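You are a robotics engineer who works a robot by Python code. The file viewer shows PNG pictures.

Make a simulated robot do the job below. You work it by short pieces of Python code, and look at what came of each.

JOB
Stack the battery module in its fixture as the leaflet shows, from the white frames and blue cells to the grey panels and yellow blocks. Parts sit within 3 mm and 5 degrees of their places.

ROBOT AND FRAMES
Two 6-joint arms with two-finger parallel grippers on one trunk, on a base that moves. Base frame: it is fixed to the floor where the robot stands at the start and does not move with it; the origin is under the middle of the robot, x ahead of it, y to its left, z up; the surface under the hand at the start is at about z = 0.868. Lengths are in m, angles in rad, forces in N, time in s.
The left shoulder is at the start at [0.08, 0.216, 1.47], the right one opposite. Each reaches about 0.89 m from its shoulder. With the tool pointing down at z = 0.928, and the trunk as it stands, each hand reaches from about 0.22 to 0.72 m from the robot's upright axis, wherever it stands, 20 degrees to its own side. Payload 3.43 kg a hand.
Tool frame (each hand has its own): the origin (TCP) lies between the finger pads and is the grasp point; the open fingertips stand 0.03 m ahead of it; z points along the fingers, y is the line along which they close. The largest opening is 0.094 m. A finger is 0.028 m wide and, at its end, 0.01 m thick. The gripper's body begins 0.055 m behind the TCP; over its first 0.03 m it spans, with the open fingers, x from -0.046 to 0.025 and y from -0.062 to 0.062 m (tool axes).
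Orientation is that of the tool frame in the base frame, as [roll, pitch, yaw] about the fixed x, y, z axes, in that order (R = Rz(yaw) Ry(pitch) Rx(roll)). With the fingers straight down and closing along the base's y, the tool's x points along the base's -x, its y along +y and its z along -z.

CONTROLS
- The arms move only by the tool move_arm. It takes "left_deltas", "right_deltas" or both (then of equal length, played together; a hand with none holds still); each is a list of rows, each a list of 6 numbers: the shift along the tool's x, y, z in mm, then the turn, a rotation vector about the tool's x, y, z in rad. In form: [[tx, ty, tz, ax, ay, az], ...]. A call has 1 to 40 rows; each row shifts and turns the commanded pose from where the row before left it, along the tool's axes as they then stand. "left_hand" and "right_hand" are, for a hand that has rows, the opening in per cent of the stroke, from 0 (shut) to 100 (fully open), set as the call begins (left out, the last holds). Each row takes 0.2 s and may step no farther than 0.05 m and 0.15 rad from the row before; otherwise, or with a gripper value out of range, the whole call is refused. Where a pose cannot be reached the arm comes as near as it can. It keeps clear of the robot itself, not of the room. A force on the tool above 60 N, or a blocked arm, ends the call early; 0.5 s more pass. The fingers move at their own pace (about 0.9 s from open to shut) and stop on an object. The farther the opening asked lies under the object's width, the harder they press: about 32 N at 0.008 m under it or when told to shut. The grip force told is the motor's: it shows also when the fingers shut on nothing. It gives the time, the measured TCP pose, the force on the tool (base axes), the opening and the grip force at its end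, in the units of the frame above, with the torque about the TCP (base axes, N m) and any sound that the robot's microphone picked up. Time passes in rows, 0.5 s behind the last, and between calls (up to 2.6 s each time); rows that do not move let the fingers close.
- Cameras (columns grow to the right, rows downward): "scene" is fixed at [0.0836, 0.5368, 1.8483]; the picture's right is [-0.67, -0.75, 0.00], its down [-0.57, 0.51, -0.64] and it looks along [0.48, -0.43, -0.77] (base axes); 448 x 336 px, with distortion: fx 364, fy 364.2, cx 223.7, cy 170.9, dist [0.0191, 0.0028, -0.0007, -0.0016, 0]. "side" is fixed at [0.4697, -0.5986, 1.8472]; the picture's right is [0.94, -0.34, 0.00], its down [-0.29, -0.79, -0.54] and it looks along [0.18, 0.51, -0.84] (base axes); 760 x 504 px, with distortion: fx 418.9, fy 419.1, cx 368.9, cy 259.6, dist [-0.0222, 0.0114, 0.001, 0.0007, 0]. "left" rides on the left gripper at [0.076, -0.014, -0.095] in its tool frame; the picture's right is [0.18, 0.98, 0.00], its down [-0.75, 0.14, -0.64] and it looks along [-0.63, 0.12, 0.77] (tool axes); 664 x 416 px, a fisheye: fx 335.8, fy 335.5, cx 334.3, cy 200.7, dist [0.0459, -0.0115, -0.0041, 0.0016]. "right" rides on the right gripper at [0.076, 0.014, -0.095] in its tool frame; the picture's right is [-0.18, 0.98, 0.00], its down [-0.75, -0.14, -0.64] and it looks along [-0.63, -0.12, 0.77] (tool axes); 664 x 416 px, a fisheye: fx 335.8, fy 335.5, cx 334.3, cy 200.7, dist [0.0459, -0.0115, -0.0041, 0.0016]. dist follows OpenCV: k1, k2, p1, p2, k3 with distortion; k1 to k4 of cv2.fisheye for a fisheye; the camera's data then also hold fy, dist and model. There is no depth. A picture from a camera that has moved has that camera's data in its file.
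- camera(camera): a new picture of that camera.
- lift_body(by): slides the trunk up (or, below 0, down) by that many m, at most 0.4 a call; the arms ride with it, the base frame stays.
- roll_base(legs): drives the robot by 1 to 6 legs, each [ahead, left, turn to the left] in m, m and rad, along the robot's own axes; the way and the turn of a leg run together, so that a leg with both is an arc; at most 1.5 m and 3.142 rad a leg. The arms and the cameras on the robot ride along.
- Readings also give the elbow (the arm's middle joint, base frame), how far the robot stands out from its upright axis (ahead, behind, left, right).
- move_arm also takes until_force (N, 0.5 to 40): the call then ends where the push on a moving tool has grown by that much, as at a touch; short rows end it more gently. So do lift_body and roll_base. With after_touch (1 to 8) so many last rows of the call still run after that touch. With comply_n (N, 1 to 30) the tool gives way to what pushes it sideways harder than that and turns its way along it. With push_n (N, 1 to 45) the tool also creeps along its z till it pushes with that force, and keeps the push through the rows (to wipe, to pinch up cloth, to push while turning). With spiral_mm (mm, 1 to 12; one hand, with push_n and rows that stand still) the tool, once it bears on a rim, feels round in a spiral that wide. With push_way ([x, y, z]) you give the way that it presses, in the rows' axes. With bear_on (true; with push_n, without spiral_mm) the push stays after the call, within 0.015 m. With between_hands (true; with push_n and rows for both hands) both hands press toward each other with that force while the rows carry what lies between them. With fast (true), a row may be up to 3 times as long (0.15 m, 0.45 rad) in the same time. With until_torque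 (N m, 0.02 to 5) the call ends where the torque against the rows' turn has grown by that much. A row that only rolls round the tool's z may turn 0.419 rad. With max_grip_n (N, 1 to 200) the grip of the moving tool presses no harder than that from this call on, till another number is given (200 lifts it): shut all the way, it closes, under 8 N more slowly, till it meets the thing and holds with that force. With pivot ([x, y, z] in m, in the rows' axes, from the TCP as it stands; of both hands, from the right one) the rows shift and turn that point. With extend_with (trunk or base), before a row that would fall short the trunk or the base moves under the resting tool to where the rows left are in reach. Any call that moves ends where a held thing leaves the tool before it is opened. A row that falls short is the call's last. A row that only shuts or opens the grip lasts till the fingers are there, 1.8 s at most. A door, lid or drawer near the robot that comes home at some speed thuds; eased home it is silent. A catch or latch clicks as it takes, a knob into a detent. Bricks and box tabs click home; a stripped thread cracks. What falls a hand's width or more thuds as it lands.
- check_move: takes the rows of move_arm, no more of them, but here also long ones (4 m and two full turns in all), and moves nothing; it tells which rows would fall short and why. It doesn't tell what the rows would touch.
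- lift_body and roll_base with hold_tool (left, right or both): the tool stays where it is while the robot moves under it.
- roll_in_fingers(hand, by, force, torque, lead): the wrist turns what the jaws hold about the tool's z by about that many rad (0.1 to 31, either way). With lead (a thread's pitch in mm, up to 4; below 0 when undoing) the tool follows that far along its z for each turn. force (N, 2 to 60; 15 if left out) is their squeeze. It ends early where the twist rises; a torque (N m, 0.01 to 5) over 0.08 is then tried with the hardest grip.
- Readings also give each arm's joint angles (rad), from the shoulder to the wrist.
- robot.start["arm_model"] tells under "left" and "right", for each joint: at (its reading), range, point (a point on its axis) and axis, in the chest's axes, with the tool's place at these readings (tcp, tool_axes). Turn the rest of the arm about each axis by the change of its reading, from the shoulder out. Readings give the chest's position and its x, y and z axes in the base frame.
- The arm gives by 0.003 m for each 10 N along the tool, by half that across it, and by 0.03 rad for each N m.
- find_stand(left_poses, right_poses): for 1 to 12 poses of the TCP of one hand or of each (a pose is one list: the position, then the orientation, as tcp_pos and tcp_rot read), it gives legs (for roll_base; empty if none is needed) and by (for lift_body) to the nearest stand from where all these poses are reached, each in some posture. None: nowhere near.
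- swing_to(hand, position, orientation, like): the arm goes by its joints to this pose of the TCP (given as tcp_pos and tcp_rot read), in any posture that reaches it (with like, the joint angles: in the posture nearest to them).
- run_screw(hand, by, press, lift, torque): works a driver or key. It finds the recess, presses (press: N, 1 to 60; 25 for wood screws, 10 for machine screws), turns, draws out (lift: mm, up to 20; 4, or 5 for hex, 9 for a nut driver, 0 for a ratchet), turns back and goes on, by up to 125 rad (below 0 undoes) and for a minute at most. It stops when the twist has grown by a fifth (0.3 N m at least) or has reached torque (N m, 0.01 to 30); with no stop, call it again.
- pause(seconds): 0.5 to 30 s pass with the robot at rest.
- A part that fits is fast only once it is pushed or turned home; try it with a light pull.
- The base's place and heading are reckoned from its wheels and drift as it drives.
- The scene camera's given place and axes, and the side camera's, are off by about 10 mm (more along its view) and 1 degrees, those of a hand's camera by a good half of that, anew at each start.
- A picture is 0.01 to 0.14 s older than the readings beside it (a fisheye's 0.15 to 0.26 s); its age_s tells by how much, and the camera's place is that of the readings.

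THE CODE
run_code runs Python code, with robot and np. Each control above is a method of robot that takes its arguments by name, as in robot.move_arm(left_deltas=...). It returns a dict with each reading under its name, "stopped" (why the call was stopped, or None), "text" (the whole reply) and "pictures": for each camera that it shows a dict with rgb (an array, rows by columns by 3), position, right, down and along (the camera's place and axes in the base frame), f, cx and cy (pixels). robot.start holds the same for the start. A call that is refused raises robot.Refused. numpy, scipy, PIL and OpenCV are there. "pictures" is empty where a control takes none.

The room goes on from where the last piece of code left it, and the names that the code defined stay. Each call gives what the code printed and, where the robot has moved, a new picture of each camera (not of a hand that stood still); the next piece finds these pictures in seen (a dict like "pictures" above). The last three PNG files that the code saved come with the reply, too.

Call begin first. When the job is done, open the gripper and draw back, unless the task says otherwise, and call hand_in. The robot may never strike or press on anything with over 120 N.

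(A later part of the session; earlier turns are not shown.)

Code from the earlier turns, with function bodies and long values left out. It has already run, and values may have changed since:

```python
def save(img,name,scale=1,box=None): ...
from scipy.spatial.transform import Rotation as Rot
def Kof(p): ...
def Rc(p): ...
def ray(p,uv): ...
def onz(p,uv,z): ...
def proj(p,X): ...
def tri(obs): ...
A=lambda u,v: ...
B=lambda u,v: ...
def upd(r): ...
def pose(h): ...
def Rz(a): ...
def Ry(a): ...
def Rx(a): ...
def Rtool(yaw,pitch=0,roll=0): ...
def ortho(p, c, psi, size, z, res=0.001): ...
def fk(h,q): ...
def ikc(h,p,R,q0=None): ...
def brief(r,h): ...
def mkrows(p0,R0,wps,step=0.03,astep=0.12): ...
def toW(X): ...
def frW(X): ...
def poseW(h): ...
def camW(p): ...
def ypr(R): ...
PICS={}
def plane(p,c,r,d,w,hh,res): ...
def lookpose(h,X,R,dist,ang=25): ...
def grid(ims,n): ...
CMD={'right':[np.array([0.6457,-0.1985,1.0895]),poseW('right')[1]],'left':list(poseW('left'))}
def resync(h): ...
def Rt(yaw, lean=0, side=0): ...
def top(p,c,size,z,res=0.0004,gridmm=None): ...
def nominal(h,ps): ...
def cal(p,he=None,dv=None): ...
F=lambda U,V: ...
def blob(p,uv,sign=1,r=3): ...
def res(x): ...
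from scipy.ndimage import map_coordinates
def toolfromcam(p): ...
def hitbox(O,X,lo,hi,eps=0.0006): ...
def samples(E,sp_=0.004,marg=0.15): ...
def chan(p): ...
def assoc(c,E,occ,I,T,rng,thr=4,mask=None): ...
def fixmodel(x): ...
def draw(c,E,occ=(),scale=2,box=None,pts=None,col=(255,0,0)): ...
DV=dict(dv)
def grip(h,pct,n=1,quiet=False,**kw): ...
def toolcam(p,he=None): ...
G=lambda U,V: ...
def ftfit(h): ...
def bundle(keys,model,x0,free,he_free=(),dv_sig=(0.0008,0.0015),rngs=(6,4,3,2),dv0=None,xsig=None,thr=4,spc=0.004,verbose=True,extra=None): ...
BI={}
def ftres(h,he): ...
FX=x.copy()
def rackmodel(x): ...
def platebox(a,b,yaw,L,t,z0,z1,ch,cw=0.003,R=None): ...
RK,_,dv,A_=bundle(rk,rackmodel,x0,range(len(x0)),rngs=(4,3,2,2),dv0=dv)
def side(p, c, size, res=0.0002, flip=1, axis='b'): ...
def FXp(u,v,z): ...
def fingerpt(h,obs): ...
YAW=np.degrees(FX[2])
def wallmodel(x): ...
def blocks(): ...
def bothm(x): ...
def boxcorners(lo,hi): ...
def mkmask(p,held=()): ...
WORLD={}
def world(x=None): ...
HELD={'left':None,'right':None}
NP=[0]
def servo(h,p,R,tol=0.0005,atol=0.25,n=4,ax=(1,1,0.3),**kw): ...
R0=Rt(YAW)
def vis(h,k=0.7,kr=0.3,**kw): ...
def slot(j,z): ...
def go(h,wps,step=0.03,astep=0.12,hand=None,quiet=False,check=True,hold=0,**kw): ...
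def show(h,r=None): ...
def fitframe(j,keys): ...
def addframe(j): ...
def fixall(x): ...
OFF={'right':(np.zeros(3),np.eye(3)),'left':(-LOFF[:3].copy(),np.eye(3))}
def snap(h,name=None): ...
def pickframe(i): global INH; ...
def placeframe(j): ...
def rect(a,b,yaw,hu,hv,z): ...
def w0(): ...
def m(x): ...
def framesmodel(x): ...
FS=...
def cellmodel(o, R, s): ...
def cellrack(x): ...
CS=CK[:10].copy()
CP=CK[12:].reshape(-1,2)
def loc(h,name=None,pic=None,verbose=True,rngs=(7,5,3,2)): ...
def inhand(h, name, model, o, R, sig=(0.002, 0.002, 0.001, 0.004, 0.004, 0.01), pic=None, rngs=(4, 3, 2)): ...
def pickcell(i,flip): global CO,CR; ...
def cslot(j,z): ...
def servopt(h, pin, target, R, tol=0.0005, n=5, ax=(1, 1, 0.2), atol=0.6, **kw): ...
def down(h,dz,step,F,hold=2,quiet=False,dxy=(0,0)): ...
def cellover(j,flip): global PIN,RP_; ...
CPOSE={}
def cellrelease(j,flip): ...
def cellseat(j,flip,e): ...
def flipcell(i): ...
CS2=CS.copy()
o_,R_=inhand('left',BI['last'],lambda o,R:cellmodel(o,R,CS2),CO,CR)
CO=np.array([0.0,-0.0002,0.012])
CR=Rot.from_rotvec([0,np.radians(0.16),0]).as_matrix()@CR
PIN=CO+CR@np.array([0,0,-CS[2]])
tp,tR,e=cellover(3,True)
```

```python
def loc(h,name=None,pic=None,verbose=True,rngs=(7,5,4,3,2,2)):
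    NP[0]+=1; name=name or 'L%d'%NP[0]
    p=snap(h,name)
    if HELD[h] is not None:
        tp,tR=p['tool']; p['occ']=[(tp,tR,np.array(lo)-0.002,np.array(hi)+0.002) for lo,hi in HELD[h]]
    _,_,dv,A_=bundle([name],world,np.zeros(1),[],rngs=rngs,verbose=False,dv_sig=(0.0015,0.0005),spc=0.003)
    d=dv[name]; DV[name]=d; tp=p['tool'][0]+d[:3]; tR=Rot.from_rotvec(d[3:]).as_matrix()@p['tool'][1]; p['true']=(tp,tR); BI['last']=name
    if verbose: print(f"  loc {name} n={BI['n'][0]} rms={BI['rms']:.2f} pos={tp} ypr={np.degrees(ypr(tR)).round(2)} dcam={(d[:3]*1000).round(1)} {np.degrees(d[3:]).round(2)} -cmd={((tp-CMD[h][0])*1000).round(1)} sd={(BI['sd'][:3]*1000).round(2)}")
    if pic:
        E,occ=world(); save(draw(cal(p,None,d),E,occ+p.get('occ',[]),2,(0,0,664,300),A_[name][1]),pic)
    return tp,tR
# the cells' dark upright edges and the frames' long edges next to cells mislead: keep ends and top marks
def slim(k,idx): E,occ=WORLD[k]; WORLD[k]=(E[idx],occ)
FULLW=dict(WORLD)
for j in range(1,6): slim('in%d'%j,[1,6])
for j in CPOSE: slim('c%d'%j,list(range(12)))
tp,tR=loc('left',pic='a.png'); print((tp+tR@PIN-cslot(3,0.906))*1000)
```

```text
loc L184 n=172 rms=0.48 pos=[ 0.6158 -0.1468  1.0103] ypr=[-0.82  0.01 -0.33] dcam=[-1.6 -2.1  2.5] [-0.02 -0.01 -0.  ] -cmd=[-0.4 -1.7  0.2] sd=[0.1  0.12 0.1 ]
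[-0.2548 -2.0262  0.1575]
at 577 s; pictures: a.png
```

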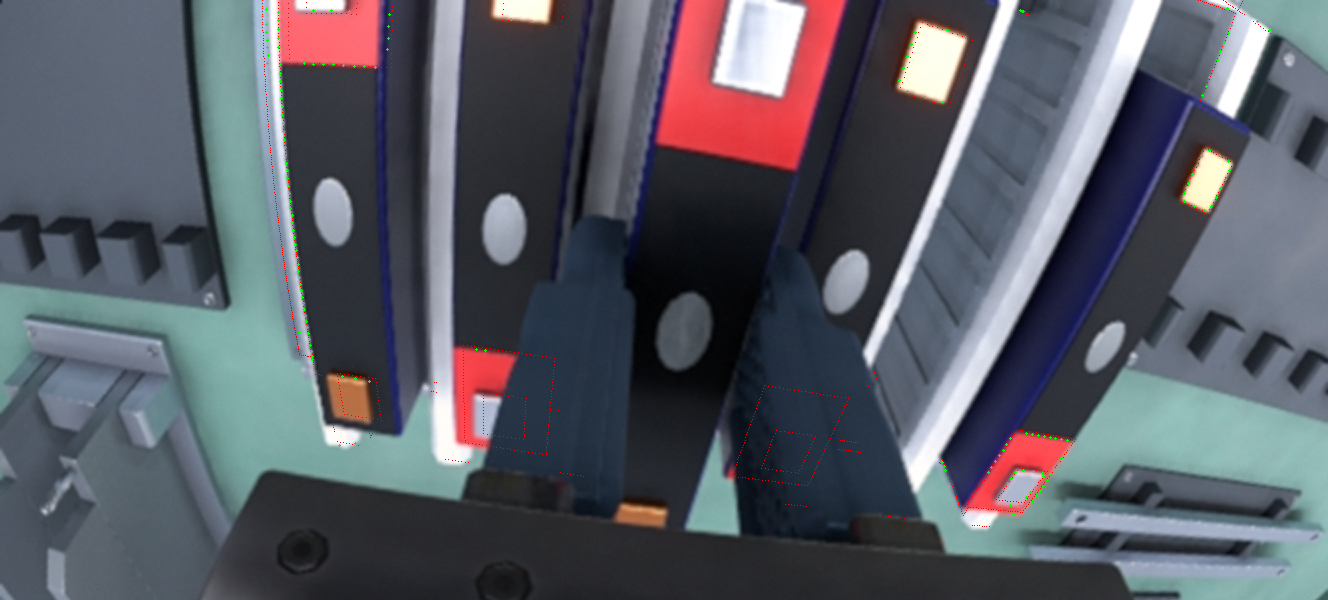

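```python
k=BI['last']; c=cal(PICS[k],None,DV[k])
E,occ=WORLD['walls']
Ea,occa=world()
im1=draw(c,E,[],5,(100,0,260,240)); im2=draw(c,Ea,occa,5,(100,0,260,240))
save(np.hstack([im1,im2]),'a.png')
```

```text
at 577 s; pictures: a.png
```

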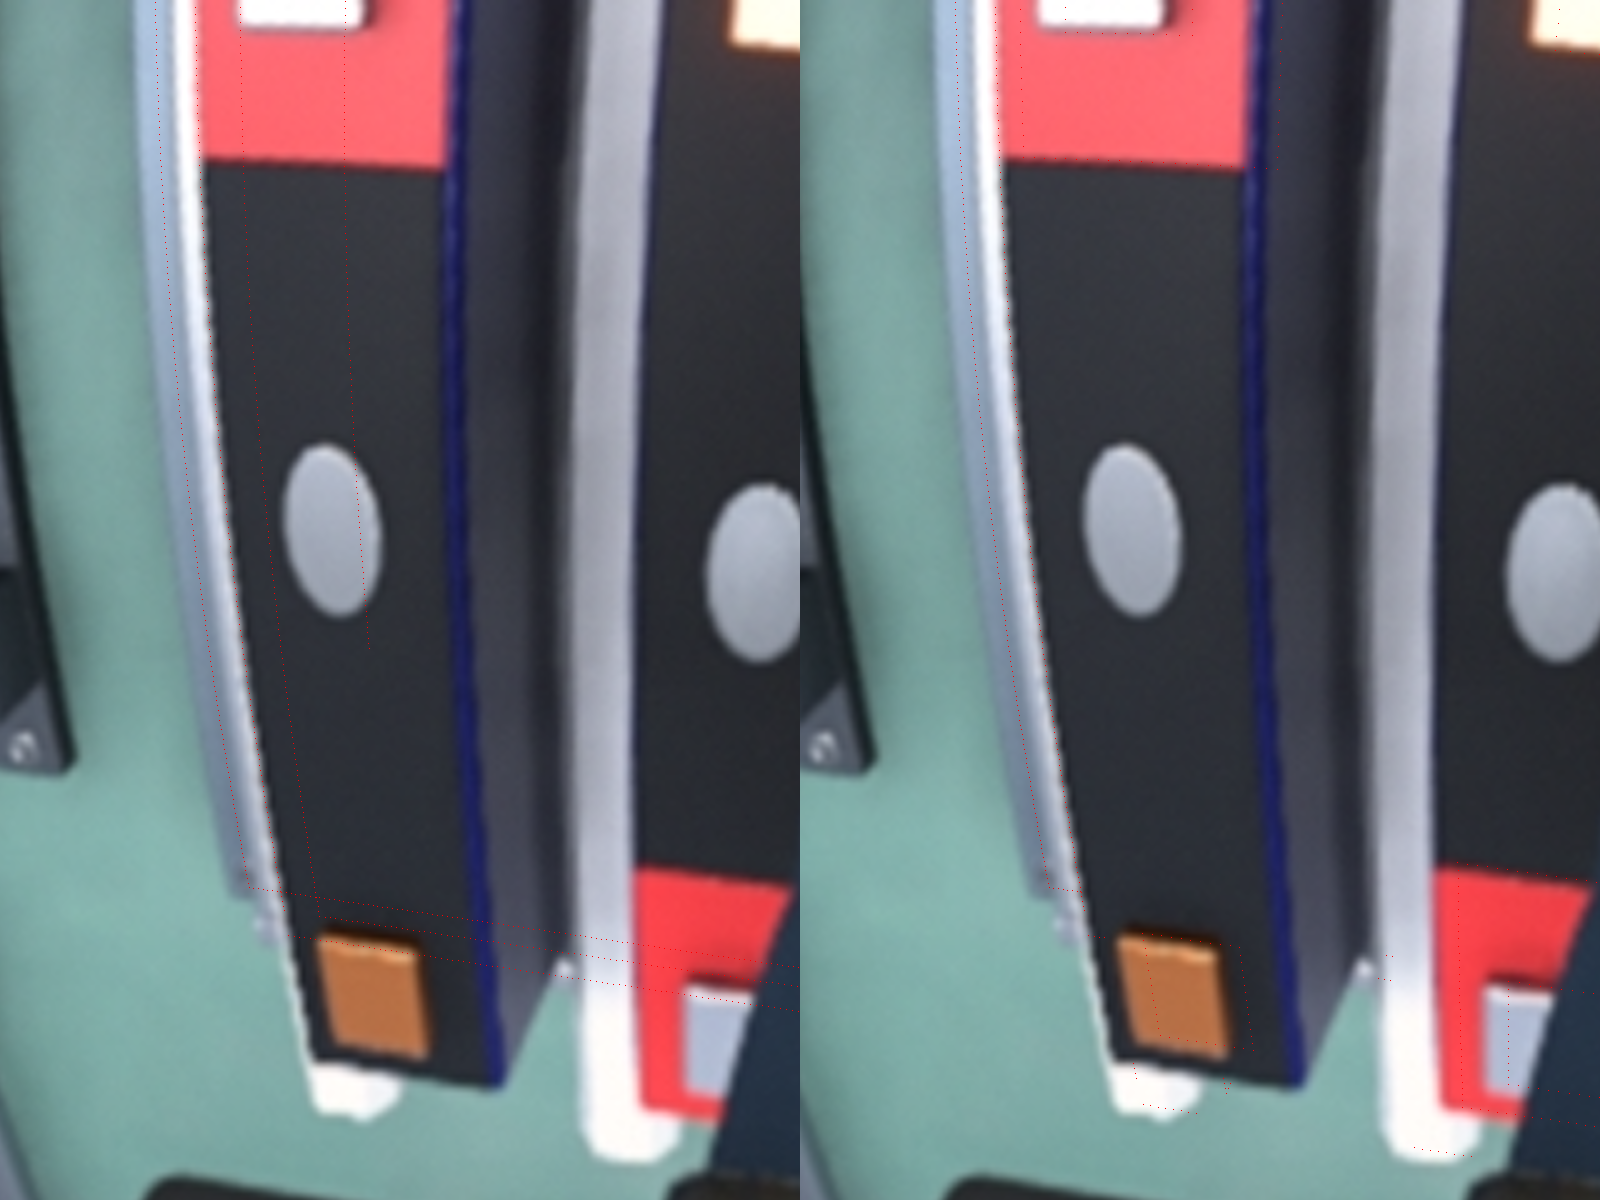

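```python
def coarse(name,model,rad=0.004,st=0.001,x=None,d0=None,spc=0.005):
    p=PICS[name]; d0=np.zeros(6) if d0 is None else d0; c=cal(p,None,d0); E,occ=model(x); occ=occ+p.get('occ',[]); I,T=samples(E,spc)
    X=E[I,0]+(E[I,1]-E[I,0])*T[:,None]; dX=E[I,1]-E[I,0]; L=np.linalg.norm(dX,axis=1); dX=dX/L[:,None]
    ok=((X-c['position'])@c['along'])>0.02
    for (o,R,lo,hi) in occ: ok&=~hitbox((c['position']-o)@R,(X-o)@R,lo,hi)
    uv=proj(c,X); tg=proj(c,X+dX*0.001)-uv; tl=np.linalg.norm(tg,axis=1); tg/=tl[:,None]; n=np.c_[-tg[:,1],tg[:,0]]
    ok&=(uv[:,0]>8)&(uv[:,0]<655)&(uv[:,1]>6)&(uv[:,1]<405)&(tl>0.35); ii=np.where(ok)[0]
    ii=ii[p['mask'][uv[ii,1].astype(int),uv[ii,0].astype(int)]==0]
    cnt=np.bincount(I[ii],minlength=len(E)); w=1/np.sqrt(cnt[I[ii]])
    J=np.stack([((proj(c,X[ii]-np.eye(3)[a]*0.001)-uv[ii])*n[ii]).sum(1)*1000 for a in range(3)],1)
    s=np.arange(-30,30.01,0.25); g=chan(p); Pp=uv[ii,None]+n[ii,None]*s[None,:,None]
    prof=np.stack([map_coordinates(g[...,ch],[Pp[...,1],Pp[...,0]],order=1,mode='nearest') for ch in range(3)],-1)
    gr=np.sqrt(np.linalg.norm(prof[:,4:]-prof[:,:-4],axis=2)); ss=s[2:-2]
    a=np.arange(-rad,rad+1e-9,st); Dg=np.stack(np.meshgrid(a,a,a,indexing='ij'),-1).reshape(-1,3)
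    idx=np.clip(np.round((Dg@J.T-ss[0])/0.25).astype(int),0,len(ss)-1)
    S=(gr[np.arange(len(ii))[None],idx]*w).sum(1)/w.sum(); S2=S*(1-0.03*(np.linalg.norm(Dg,axis=1)/0.004)**2)
    b=S2.argmax(); far=np.linalg.norm(Dg-Dg[b],axis=1)>0.002
    BI['score']=(round(S[b],2),round(S[far].max(),2))
    return d0+np.r_[Dg[b],0,0,0]
def loc(h,name=None,pic=None,verbose=True,rngs=(3,2,2),rad=0.004):
    NP[0]+=1; name=name or 'L%d'%NP[0]
    p=snap(h,name)
    if HELD[h] is not None:
        tp,tR=p['tool']; p['occ']=[(tp,tR,np.array(lo)-0.002,np.array(hi)+0.002) for lo,hi in HELD[h]]
    d0=coarse(name,world,rad,0.0005 if rad<0.0051 else 0.001)
    _,_,dv,A_=bundle([name],world,np.zeros(1),[],rngs=rngs,verbose=False,dv_sig=(0.002,0.0008),spc=0.003,dv0={name:d0})
    d=dv[name]; DV[name]=d; tp=p['tool'][0]+d[:3]; tR=Rot.from_rotvec(d[3:]).as_matrix()@p['tool'][1]; p['true']=(tp,tR); BI['last']=name
    if verbose: print(f"  loc {name} n={BI['n'][0]} rms={BI['rms']:.2f} sc={np.array(BI['score'])} pos={tp} ypr={np.degrees(ypr(tR)).round(2)} dcam={(d[:3]*1000).round(1)} {np.degrees(d[3:]).round(2)} -cmd={((tp-CMD[h][0])*1000).round(1)} sd={(BI['sd'][:3]*1000).round(2)}")
    if pic:
        E,occ=world(); save(draw(cal(p,None,d),E,occ+p.get('occ',[]),2,(0,0,664,300),A_[name][1]),pic)
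    return tp,tR
tp,tR=loc('left',pic='a.png'); print((tp+tR@PIN-cslot(3,0.906))*1000)
```

```text
loc L185 n=230 rms=0.35 sc=[7.03 5.87] pos=[ 0.6164 -0.1447  1.0081] ypr=[-0.78 -0.   -0.31] dcam=[-1.   0.1  0.4] [0.   0.   0.04] -cmd=[ 0.3  0.4 -2. ] sd=[0.11 0.1  0.08]
[ 0.3945  0.1698 -1.9667]
at 577 s; pictures: a.png
```

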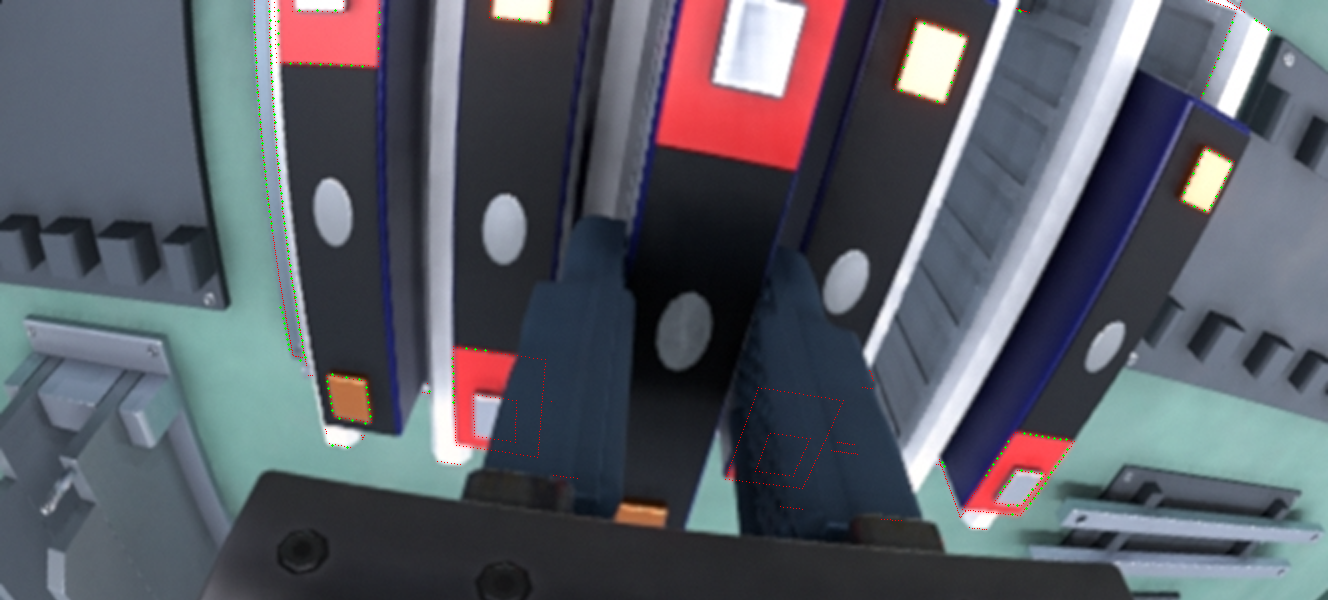

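```python
e=tp+tR@PIN-cslot(3,0.906)
cellseat(3,True,e); cellrelease(3,True); slim('c3',list(range(12)))
flipcell(5)
tp,tR,e=cellover(1,True)
```

```text
t=579.2 l W=[ 0.6184 -0.1447  1.    ] ypr=[-0.8 -0.  -0.2] F=[-0.4  0.6 -7.7] T=[ 0.    0.   -0.02] gap=0.0266 gf=32.0 q6,7=[-1.691, 0.48]
  pt 0 e=[ 0.6 -0.5  0.1] er=[-0.08 -0.02 -0.03] n=117 rms=0.43 sd=[0.1  0.11 0.11] F=[-0.2 -0.1 -7.9]
t=583.6 l W=[ 0.6182 -0.1448  0.9762] ypr=[-0.9  0.1 -0.2] F=[ 0.5 -1.5 -6.5] T=[-0.02 -0.1  -0.04] gap=0.0266 gf=31.2 q6,7=[-1.62, 0.478] STOP: stopped in row 11 (left hand): touch
  seat e [ 0.8 -0.2 -0.6]
t=584.6 l W=[ 0.6187 -0.1448  0.9757] ypr=[-0.9  0.1 -0.2] F=[-0.6  0.   0.4] T=[ 0.   -0.03 -0.01] gap=0.0313 gf=0.1 q6,7=[-1.614, 0.476]
  cell 3 off mm [ 0.9 -0.2 -0.3] yaw 0.02 sd [0.22 0.14 0.54]
  servo 0 e=[-0.9  1.7  1.3] er=[-0.04 -0.18  0.13] n=193 rms=0.54 sd=[0.16 0.11 0.31]
  servo 1 e=[-1.   0.3  0.3] er=[-0.03 -0.2   0.12] n=190 rms=0.55 sd=[0.15 0.1  0.31]
  servo 2 e=[-0.4  0.5 -0.3] er=[-0.02 -0.21  0.15] n=199 rms=0.53 sd=[0.16 0.1  0.3 ]
  servo 0 e=[-0.8 -2.6 -2.7] er=[-0.07 -0.09  0.22] n=122 rms=0.45 sd=[0.15 0.08 0.32]
  servo 1 e=[ 0.3  1.5 -0.2] er=[-0.1  -0.13 -0.27] n=126 rms=0.52 sd=[0.16 0.08 0.36]
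  servo 2 e=[-0.3  0.9  1. ] er=[-0.08 -0.12 -0.53] n=119 rms=0.53 sd=[0.16 0.08 0.35]
  servo 3 e=[-0.2 -0.5  0.1] er=[ 0.18  0.06 -0.17] n=116 rms=0.50 sd=[0.15 0.08 0.34]
t=603.6 l W=[0.5964 0.3754 0.9698] ypr=[179.    0.1  -0. ] F=[-0.3  0.5 -0.1] T=[-0.05  0.02 -0.03] gap=0.0265 gf=32.0 q6,7=[-1.613, 2.569]
  loc cg5 n=119 rms=0.54 sc=[5.62 5.48] pos=[0.5937 0.3769 0.9705] ypr=[178.9    0.07  -0.12] dcam=[-0.9  1.1  1.4] [ 0.01 -0.01 -0.02] -cmd=[ 0.2 -0.  -0.2] sd=[0.17 0.11 0.38]
  in hand [-0.0001 -0.0003  0.0119] [ 0.12 -0.07  0.11]
  inhand n 78 rms 0.40 d mm [ 0.    0.38 -0.  ] deg [-0.01 -0.02 -0.07]
t=606.0 l W=[0.5967 0.3741 0.9961] ypr=[179.    0.2  -0. ] F=[-0.2  0.4 -8. ] T=[-0.02  0.02 -0.02] gap=0.0265 gf=32.2 q6,7=[-1.698, 2.571]
t=607.9 l W=[0.5948 0.3742 1.0601] ypr=[179.    0.2  -0. ] F=[-0.5  0.5 -8.6] T=[0.03 0.03 0.  ] gap=0.0265 gf=31.8 q6,7=[-1.888, 2.569]
  inhand n 78 rms 0.40 d mm [0.   0.38 0.05] deg [ 0.01 -0.05 -0.06]
t=615.2 l W=[0.6622 0.0977 1.0866] ypr=[-0.8 -0.4 -0.1] F=[-0.3 -0.4 -8.3] T=[-0.    0.03  0.02] gap=0.0265 gf=31.8 q6,7=[-1.984, 0.0]
  inhand n 78 rms 0.39 d mm [-0.07  0.01 -0.01] deg [-0.02 -0.01  0.02]
  high e [ 0.6  1.1 -1.2]
  pt 0 e=[0.1 1.1 1.5] er=[ 0.23  0.1  -0.  ] n=341 rms=0.32 sd=[0.14 0.12 0.11] F=[-0.8 -0.1 -7.3]
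  pt 1 e=[0.2 0.  1. ] er=[ 0.26 -0.09 -0.08] n=337 rms=0.33 sd=[0.14 0.12 0.12] F=[ 0.1 -0.4 -7.1]
t=624.2 l W=[ 0.6197 -0.0645  1.0356] ypr=[-1.1  0.1  0.1] F=[-0.2  0.  -7.1] T=[0.07 0.   0.01] gap=0.0265 gf=31.9 q6,7=[-1.859, 0.33]
t=626.2 l W=[ 0.6192 -0.0621  1.0073] ypr=[-1.1  0.1  0.1] F=[-0.5 -0.2 -6.5] T=[-0.03 -0.03  0.02] gap=0.0265 gf=32.0 q6,7=[-1.778, 0.326]
  pt 0 e=[ 0.8  0.7 -1.5] er=[ 0.26  0.05 -0.01] n=284 rms=0.36 sd=[0.11 0.1  0.09] F=[-0.5 -0.2 -6.5]
  pt 1 e=[-1.4  0.1 -0. ] er=[ 0.27  0.08 -0.02] n=293 rms=0.36 sd=[0.11 0.09 0.08] F=[ 0.1 -0.  -7.9]
  pt 2 e=[ 1.   0.  -1.6] er=[0.29 0.05 0.03] n=282 rms=0.35 sd=[0.11 0.1  0.08] F=[-0.7  0.8 -8. ]
  pt 3 e=[0.1 0.4 0.4] er=[ 0.27  0.02 -0.06] n=289 rms=0.36 sd=[0.1  0.09 0.09] F=[ 0.9  0.  -8.3]
at 629 s; pictures: scene, left, side, a.png, b.png
```

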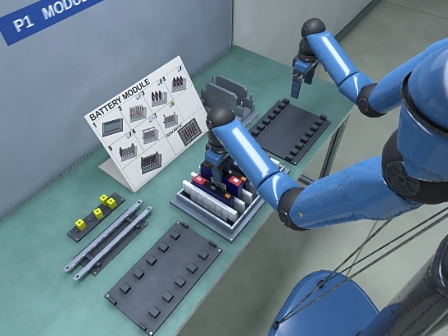

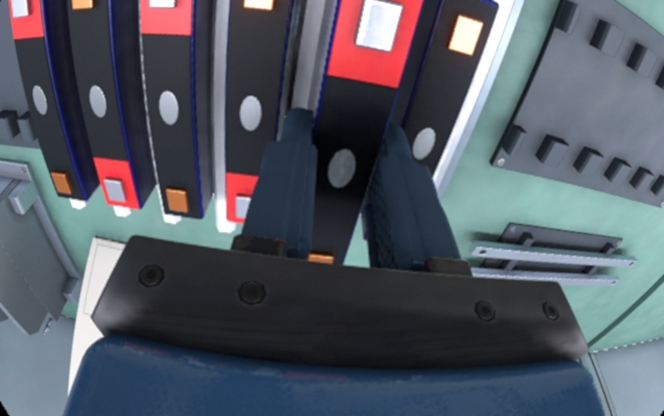

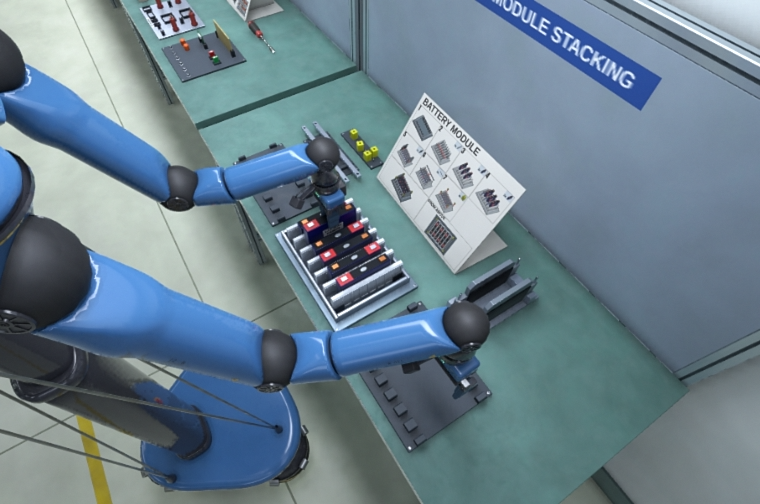

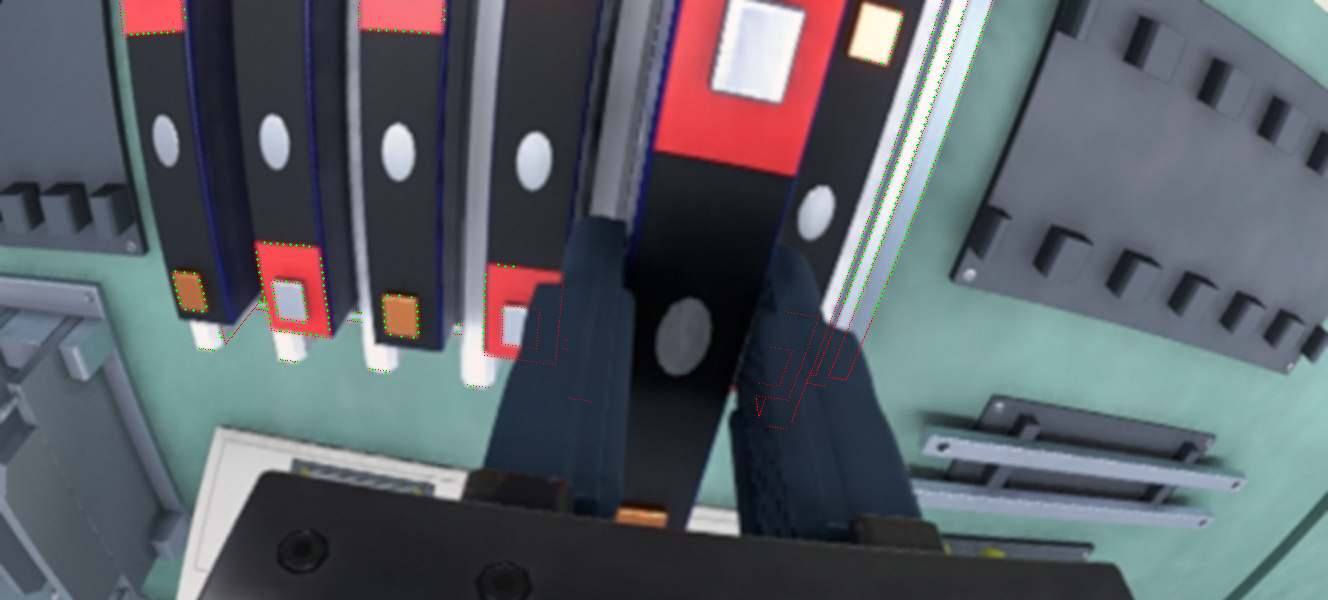

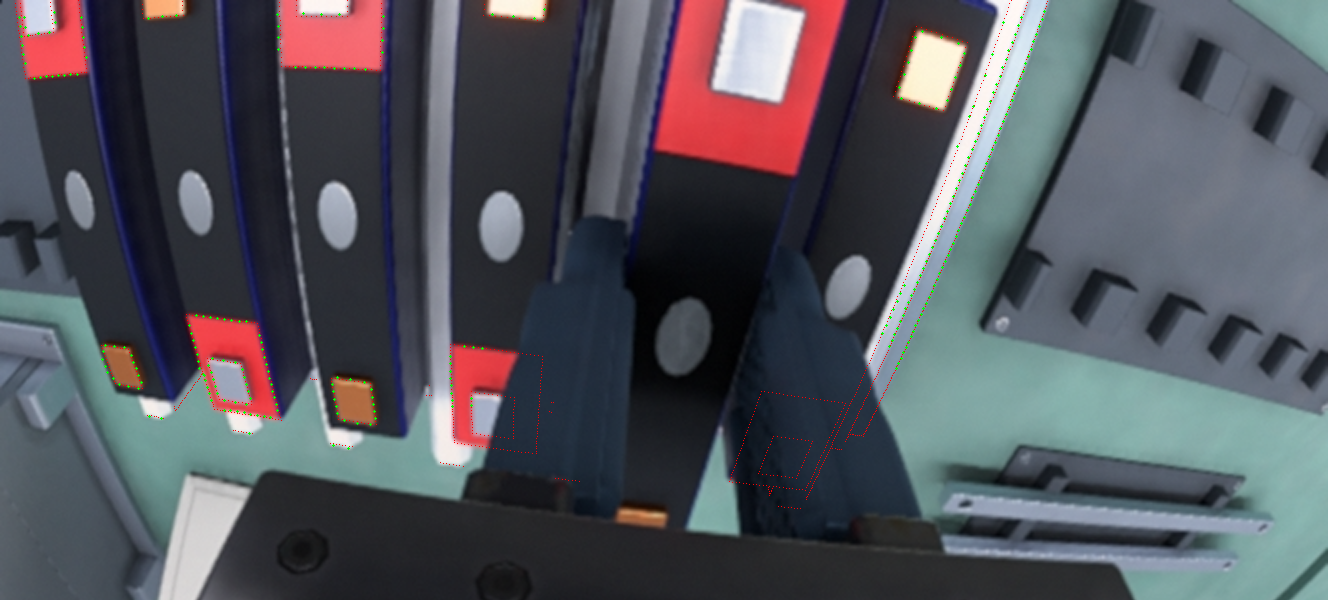

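```python
cellseat(1,True,e); cellrelease(1,True); slim('c1',list(range(12)))
h='left'
for i,(p,R) in enumerate([((0.50,0.02,1.04),Rt(0)),((0.50,-0.11,1.04),Rt(0)),((0.50,-0.245,1.04),Rt(0)),((0.62,-0.245,1.07),Rt(0)),((0.64,-0.11,1.07),Rt(0)),((0.64,0.03,1.06),Rt(0))]):
    go(h,[(p,R)],hold=3,quiet=True,hand=100); loc(h,'sc%d'%i,verbose=False)
def stackmodel(x):
    E,occ=framesmodel(x[:35]); E=[E]
    for j in range(6):
        d=x[35+4*j:39+4*j]; e,o=cellmodel(cslot(j,FX[3]+CS[2])+d[:3],Rz(FX[2]+d[3]+(np.pi if j%2 else 0)),CS); E.append(e[:12]); occ=occ+o
    return np.concatenate(E),occ
x0=np.r_[FS,np.ravel([np.r_[CPOSE[j][0]-cslot(j,FX[3]+CS[2]),0] for j in range(6)])]
ks=['sc%d'%i for i in range(6)]
ST,_,dv,_=bundle(ks,stackmodel,x0,range(59),rngs=(3,2,2),dv0=DV,dv_sig=(0.002,0.001),xsig=[.002,.001,.002,.01,.02]*7+[.002,.002,.002,.01]*6,verbose=False,spc=0.003)
print(BI['rms']); print(np.c_[ST[:35].reshape(7,5)[:,:3]*1000,np.degrees(ST[:35].reshape(7,5)[:,3:])].round(2)); print(np.c_[ST[35:].reshape(6,4)[:,:3]*1000,np.degrees(ST[35:].reshape(6,4)[:,3:])].round(2))
E,occ=stackmodel(ST); DV.update(dv)
save(grid([draw(cal(PICS[k],None,dv[k]),E,occ,2,(100,0,580,270)) for k in ['sc0','sc2','sc3','sc5']],2),'a.png')
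```

```text
t=631.8 l W=[ 0.6186 -0.064   1.0012] ypr=[-1.  -0.1  0.3] F=[ 0.8  0.8 -7. ] T=[0.08 0.01 0.08] gap=0.0265 gf=32.0 q6,7=[-1.759, 0.332]
  pt 0 e=[-1.2 -0.5  2.2] er=[-0.1   0.11  0.08] n=215 rms=0.48 sd=[0.12 0.09 0.08] F=[-0.1  2.6 -8.4]
  pt 1 e=[ 1.  -0.6  0. ] er=[-0.3   0.12  0.04] n=182 rms=0.40 sd=[0.1  0.09 0.08] F=[-0.2  0.2 -8.2]
  pt 2 e=[-0.3  0.1  0.1] er=[-0.26  0.21  0.01] n=211 rms=0.47 sd=[0.1  0.09 0.08] F=[-0.4  0.4 -8.4]
t=637.6 l W=[ 0.6203 -0.0626  0.9766] ypr=[-0.9  0.2 -0. ] F=[-0.1  0.2 -6.2] T=[-0.02  0.05  0.03] gap=0.0265 gf=31.9 q6,7=[-1.681, 0.328] STOP: stopped in row 8 (left hand): touch
  seat e [ 0.7 -0.4 -0.1]
t=639.4 l W=[ 0.6188 -0.0621  0.9768] ypr=[-0.9  0.2 -0. ] F=[1.1 0.1 0.5] T=[-0.01  0.01 -0.01] gap=0.0312 gf=0.0 q6,7=[-1.677, 0.326]
  cell 1 off mm [ 0.9 -0.7 -0.4] yaw 0.1 sd [0.24 0.12 0.53]
0.3486978938994421
[[ 0.59 -0.2  -0.02 -0.17 -0.59]
 [ 0.91 -0.52 -1.78 -0.01 -1.07]
 [ 0.4  -0.56 -0.18 -0.24  0.1 ]
 [ 0.45 -0.31  0.39 -0.19 -0.06]
 [-0.57 -0.21 -2.25  0.15 -1.27]
 [ 0.78  0.36 -1.62 -0.18  0.79]
 [ 0.83 -0.21 -0.05  0.05  0.25]]
[[ 0.19  0.01 -0.39 -0.17]
 [ 0.76 -0.54 -0.18 -0.1 ]
 [-1.27 -0.58 -0.15 -0.25]
 [ 0.86 -0.25 -0.19 -0.3 ]
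 [-0.    0.22 -0.04 -0.  ]
 [ 1.11 -0.82 -0.26 -0.14]]
at 653 s; pictures: scene, left, side, a.png
```

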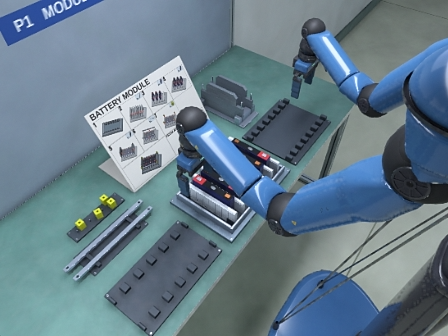

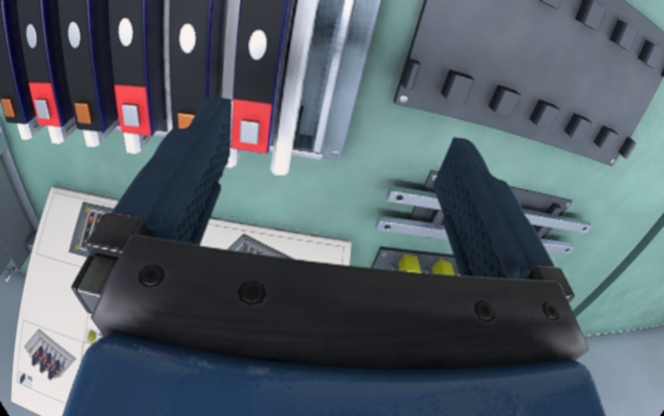

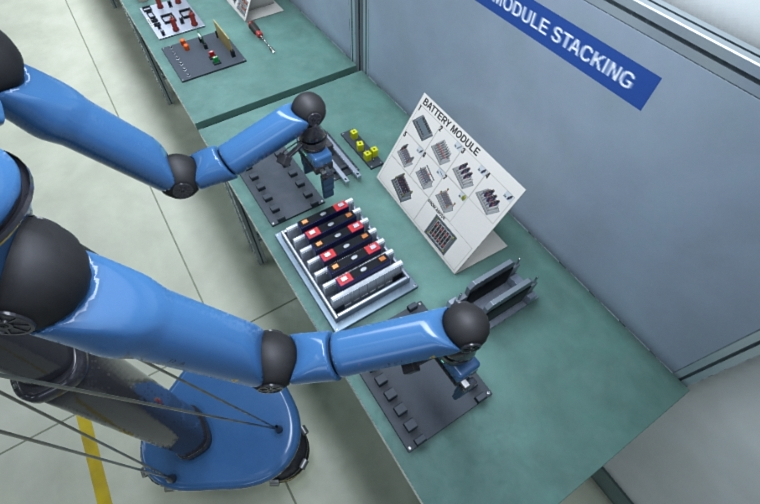

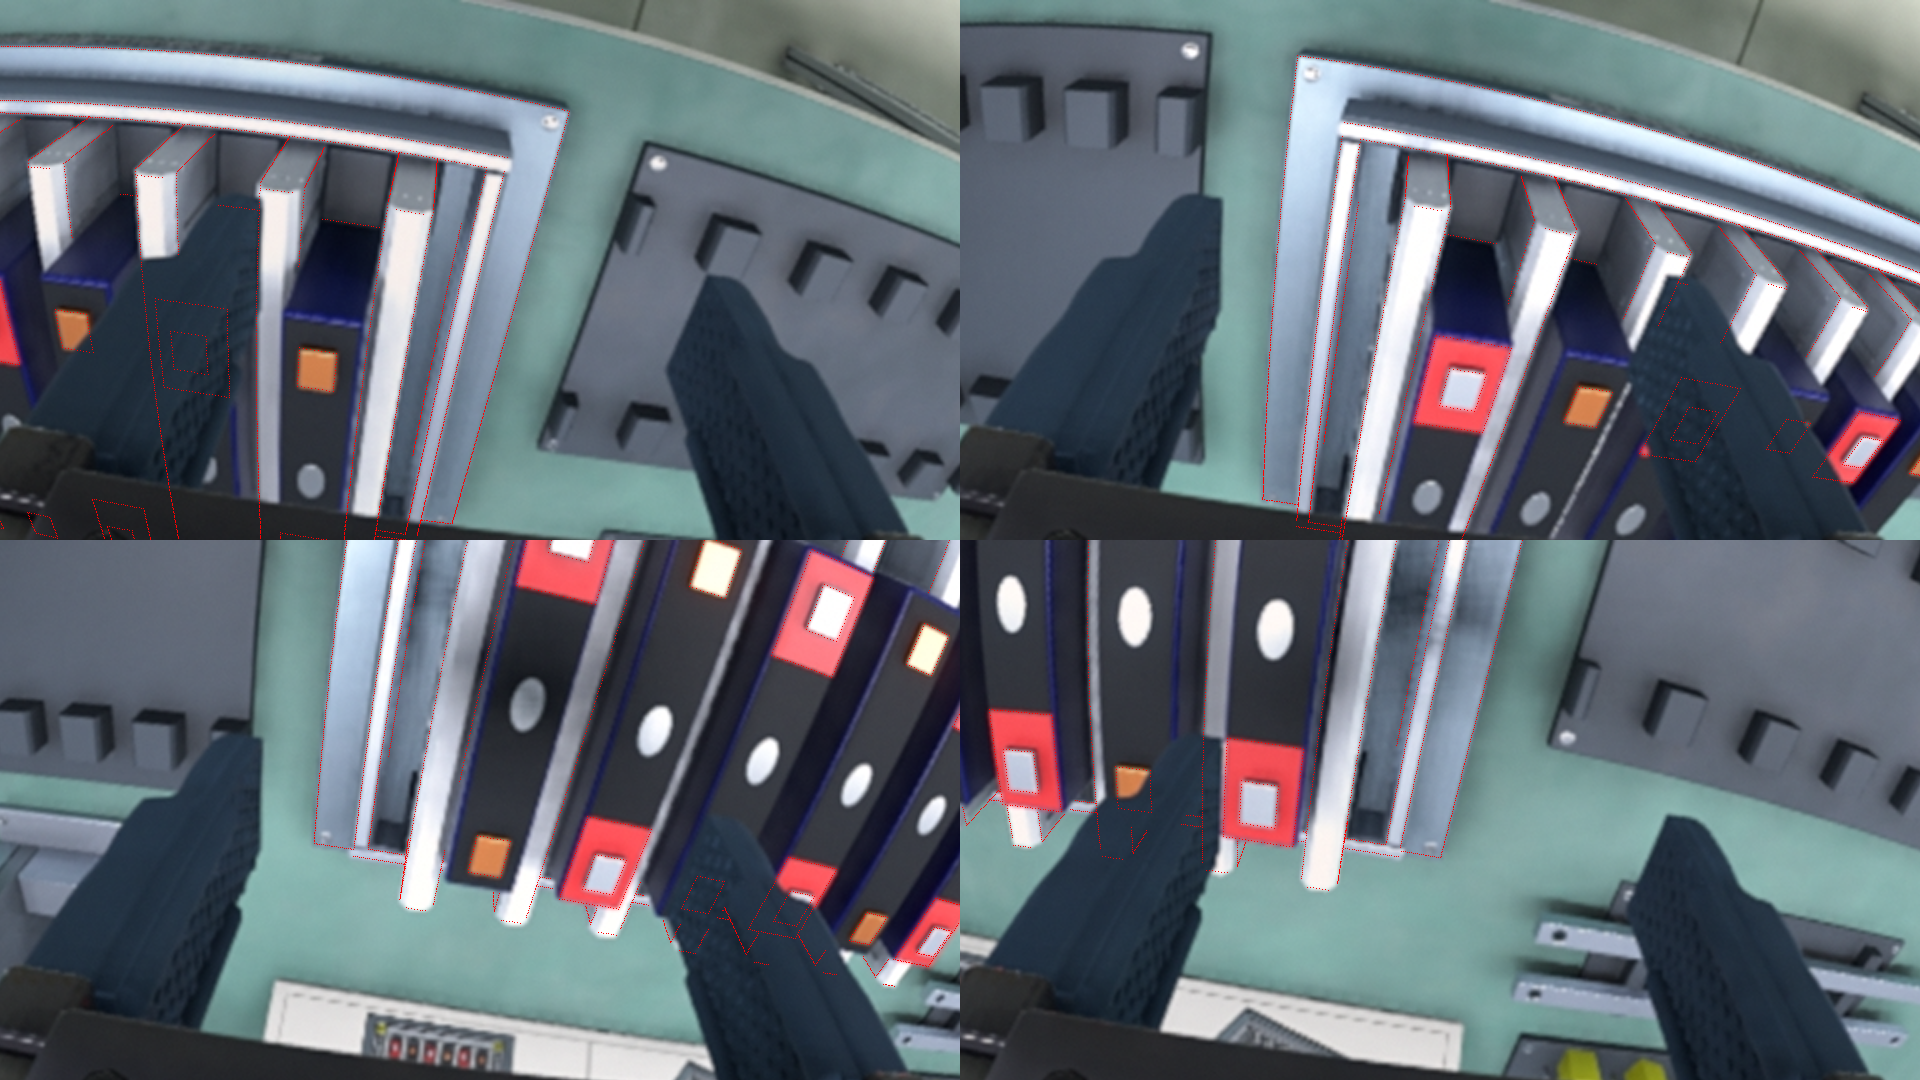

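```python
for j in range(6):
    d=ST[35+4*j:39+4*j]; CPOSE[j]=(cslot(j,FX[3]+CS[2])+d[:3],Rz(FX[2]+d[3]+(np.pi if j%2 else 0))); WORLD['c%d'%j]=cellmodel(*CPOSE[j],CS); slim('c%d'%j,list(range(12)))
for j in range(7):
    s=slot(j,0); da,db,dz,dy,dr=ST[5*j:5*j+5]
    if 0<j<6: dz=0; db=db-dr*0.065; dr=0
    WORLD['in%d'%j]=platebox(s[0]+da,s[1]+db,0,RK[1],RK[2],FX[3]+dz,FX[3]+dz+0.069,RK[5],R=Rz(FX[2]+dy)@Rx(dr))
    if 0<j<6: slim('in%d'%j,[1,3,4,6,8,9])
print(list(WORLD))
go('left',[((0.52,0.25,1.04),Rt(0))],hold=5,quiet=True)
r=upd(robot.roll_base(legs=[[0.14,0,0]])); print(r['stopped'],r['robot x, y, heading'],toW(r['chest position']))
upd(robot.pause(seconds=2)); resync('left'); resync('right'); show('left'); show('right')
def refit_off(h,ks):
    best=None
    for k in ks: DV[k]=coarse(k,world,0.008,0.001); print(k,(DV[k][:3]*1000).round(1),np.array(BI['score']))
    _,_,dv,_=bundle(ks,world,np.zeros(1),[],rngs=(4,3,2,2),dv_sig=(0.005,0.005),dv0=DV,verbose=False,spc=0.003); DV.update(dv)
    print('rms',BI['rms'])
    for k in ks: print(k,(dv[k][:3]*1000).round(1),np.degrees(dv[k][3:]).round(2))
    Rm=Rot.from_rotvec(np.mean([dv[k][3:] for k in ks],0)).as_matrix(); pm=np.mean([PICS[k]['tool'][0] for k in ks],0); dm=np.mean([dv[k][:3] for k in ks],0)
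    o,Ro=OFF[h]; OFF[h]=(Rm@(o-pm)+pm+dm,Rm@Ro); print('off at hand',(dm*1000).round(1),np.degrees(Rot.from_matrix(Rm).as_rotvec()).round(2))
ks=[]
for i,(p,R) in enumerate([((0.62,0.08,1.035),Rt(0)),((0.53,0.03,1.035),Rt(0)),((0.66,0.03,1.035),Rt(0))]):
    go('left',[(p,R)],hold=4,quiet=True); snap('left','ol%d'%i); ks.append('ol%d'%i)
refit_off('left',ks)
go('left',[((0.66,0.25,1.04),Rt(0))],hold=4,quiet=True)
ks=[]
for i,(p,R) in enumerate([((0.62,-0.33,1.035),Rt(0)),((0.53,-0.28,1.035),Rt(0)),((0.66,-0.28,1.035),Rt(0))]):
    go('right',[(p,R)],hold=4,quiet=True); snap('right','or%d'%i); ks.append('or%d'%i)
refit_off('right',ks)
E,occ=world()
save(grid([draw(cal(PICS[k],None,DV[k]),E,occ,2,(100,0,580,270)) for k in ['ol1','ol2','or1','or2']],2),'a.png')
```

```text
['blocks', 'walls', 'in0', 'in1', 'in2', 'in3', 'in4', 'in5', 'in6', 'c4', 'c2', 'c0', 'c5', 'c3', 'c1']
None [0.236, -0.0633, 0.214] [ 0.2177 -0.1118  1.5062]
t=660.1 l W=[0.6641 0.25   1.0396] ypr=[-0.1  0.2  0.2] F=[ 1.1 -0.5  0. ] T=[-0.01 -0.02  0.  ] gap=0.094 gf=0.1 q6,7=[-1.979, -0.384]
t=660.1 r W=[ 0.7429 -0.5509  1.0465] ypr=[-0.1  0.3  0.1] F=[-1.1  0.3  0.9] T=[ 0.01 -0.02  0.01] gap=0.094 gf=0.1 q6,7=[-1.876, -0.461]
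ol0 [2. 1. 1.] [6.05 5.63]
ol1 [3. 1. 1.] [6.16 5.81]
ol2 [2. 0. 2.] [6.  5.7]
rms 0.34337455234937797
ol0 [1.4 1.  1.4] [0.08 0.23 0.17]
ol1 [2.9 0.6 0.7] [ 0.06  0.04 -0.05]
ol2 [ 1.6 -0.5  2.8] [0.13 0.16 0.24]
off at hand [2.  0.4 1.6] [0.09 0.14 0.12]
or0 [2. 0. 1.] [6.69 6.35]
or1 [ 2.  1. -1.] [6.5  6.11]
or2 [1. 0. 0.] [6.53 6.16]
rms 0.3503410819419706
or0 [1.9 0.9 1.5] [-0.29 -0.01 -0.13]
or1 [ 2.   0.9 -0.3] [-0.2  -0.05 -0.03]
or2 [0.7 0.7 0. ] [-0.24  0.03 -0.11]
off at hand [1.5 0.8 0.4] [-0.24 -0.01 -0.09]
at 675 s; pictures: scene, right, left, side, a.png
```

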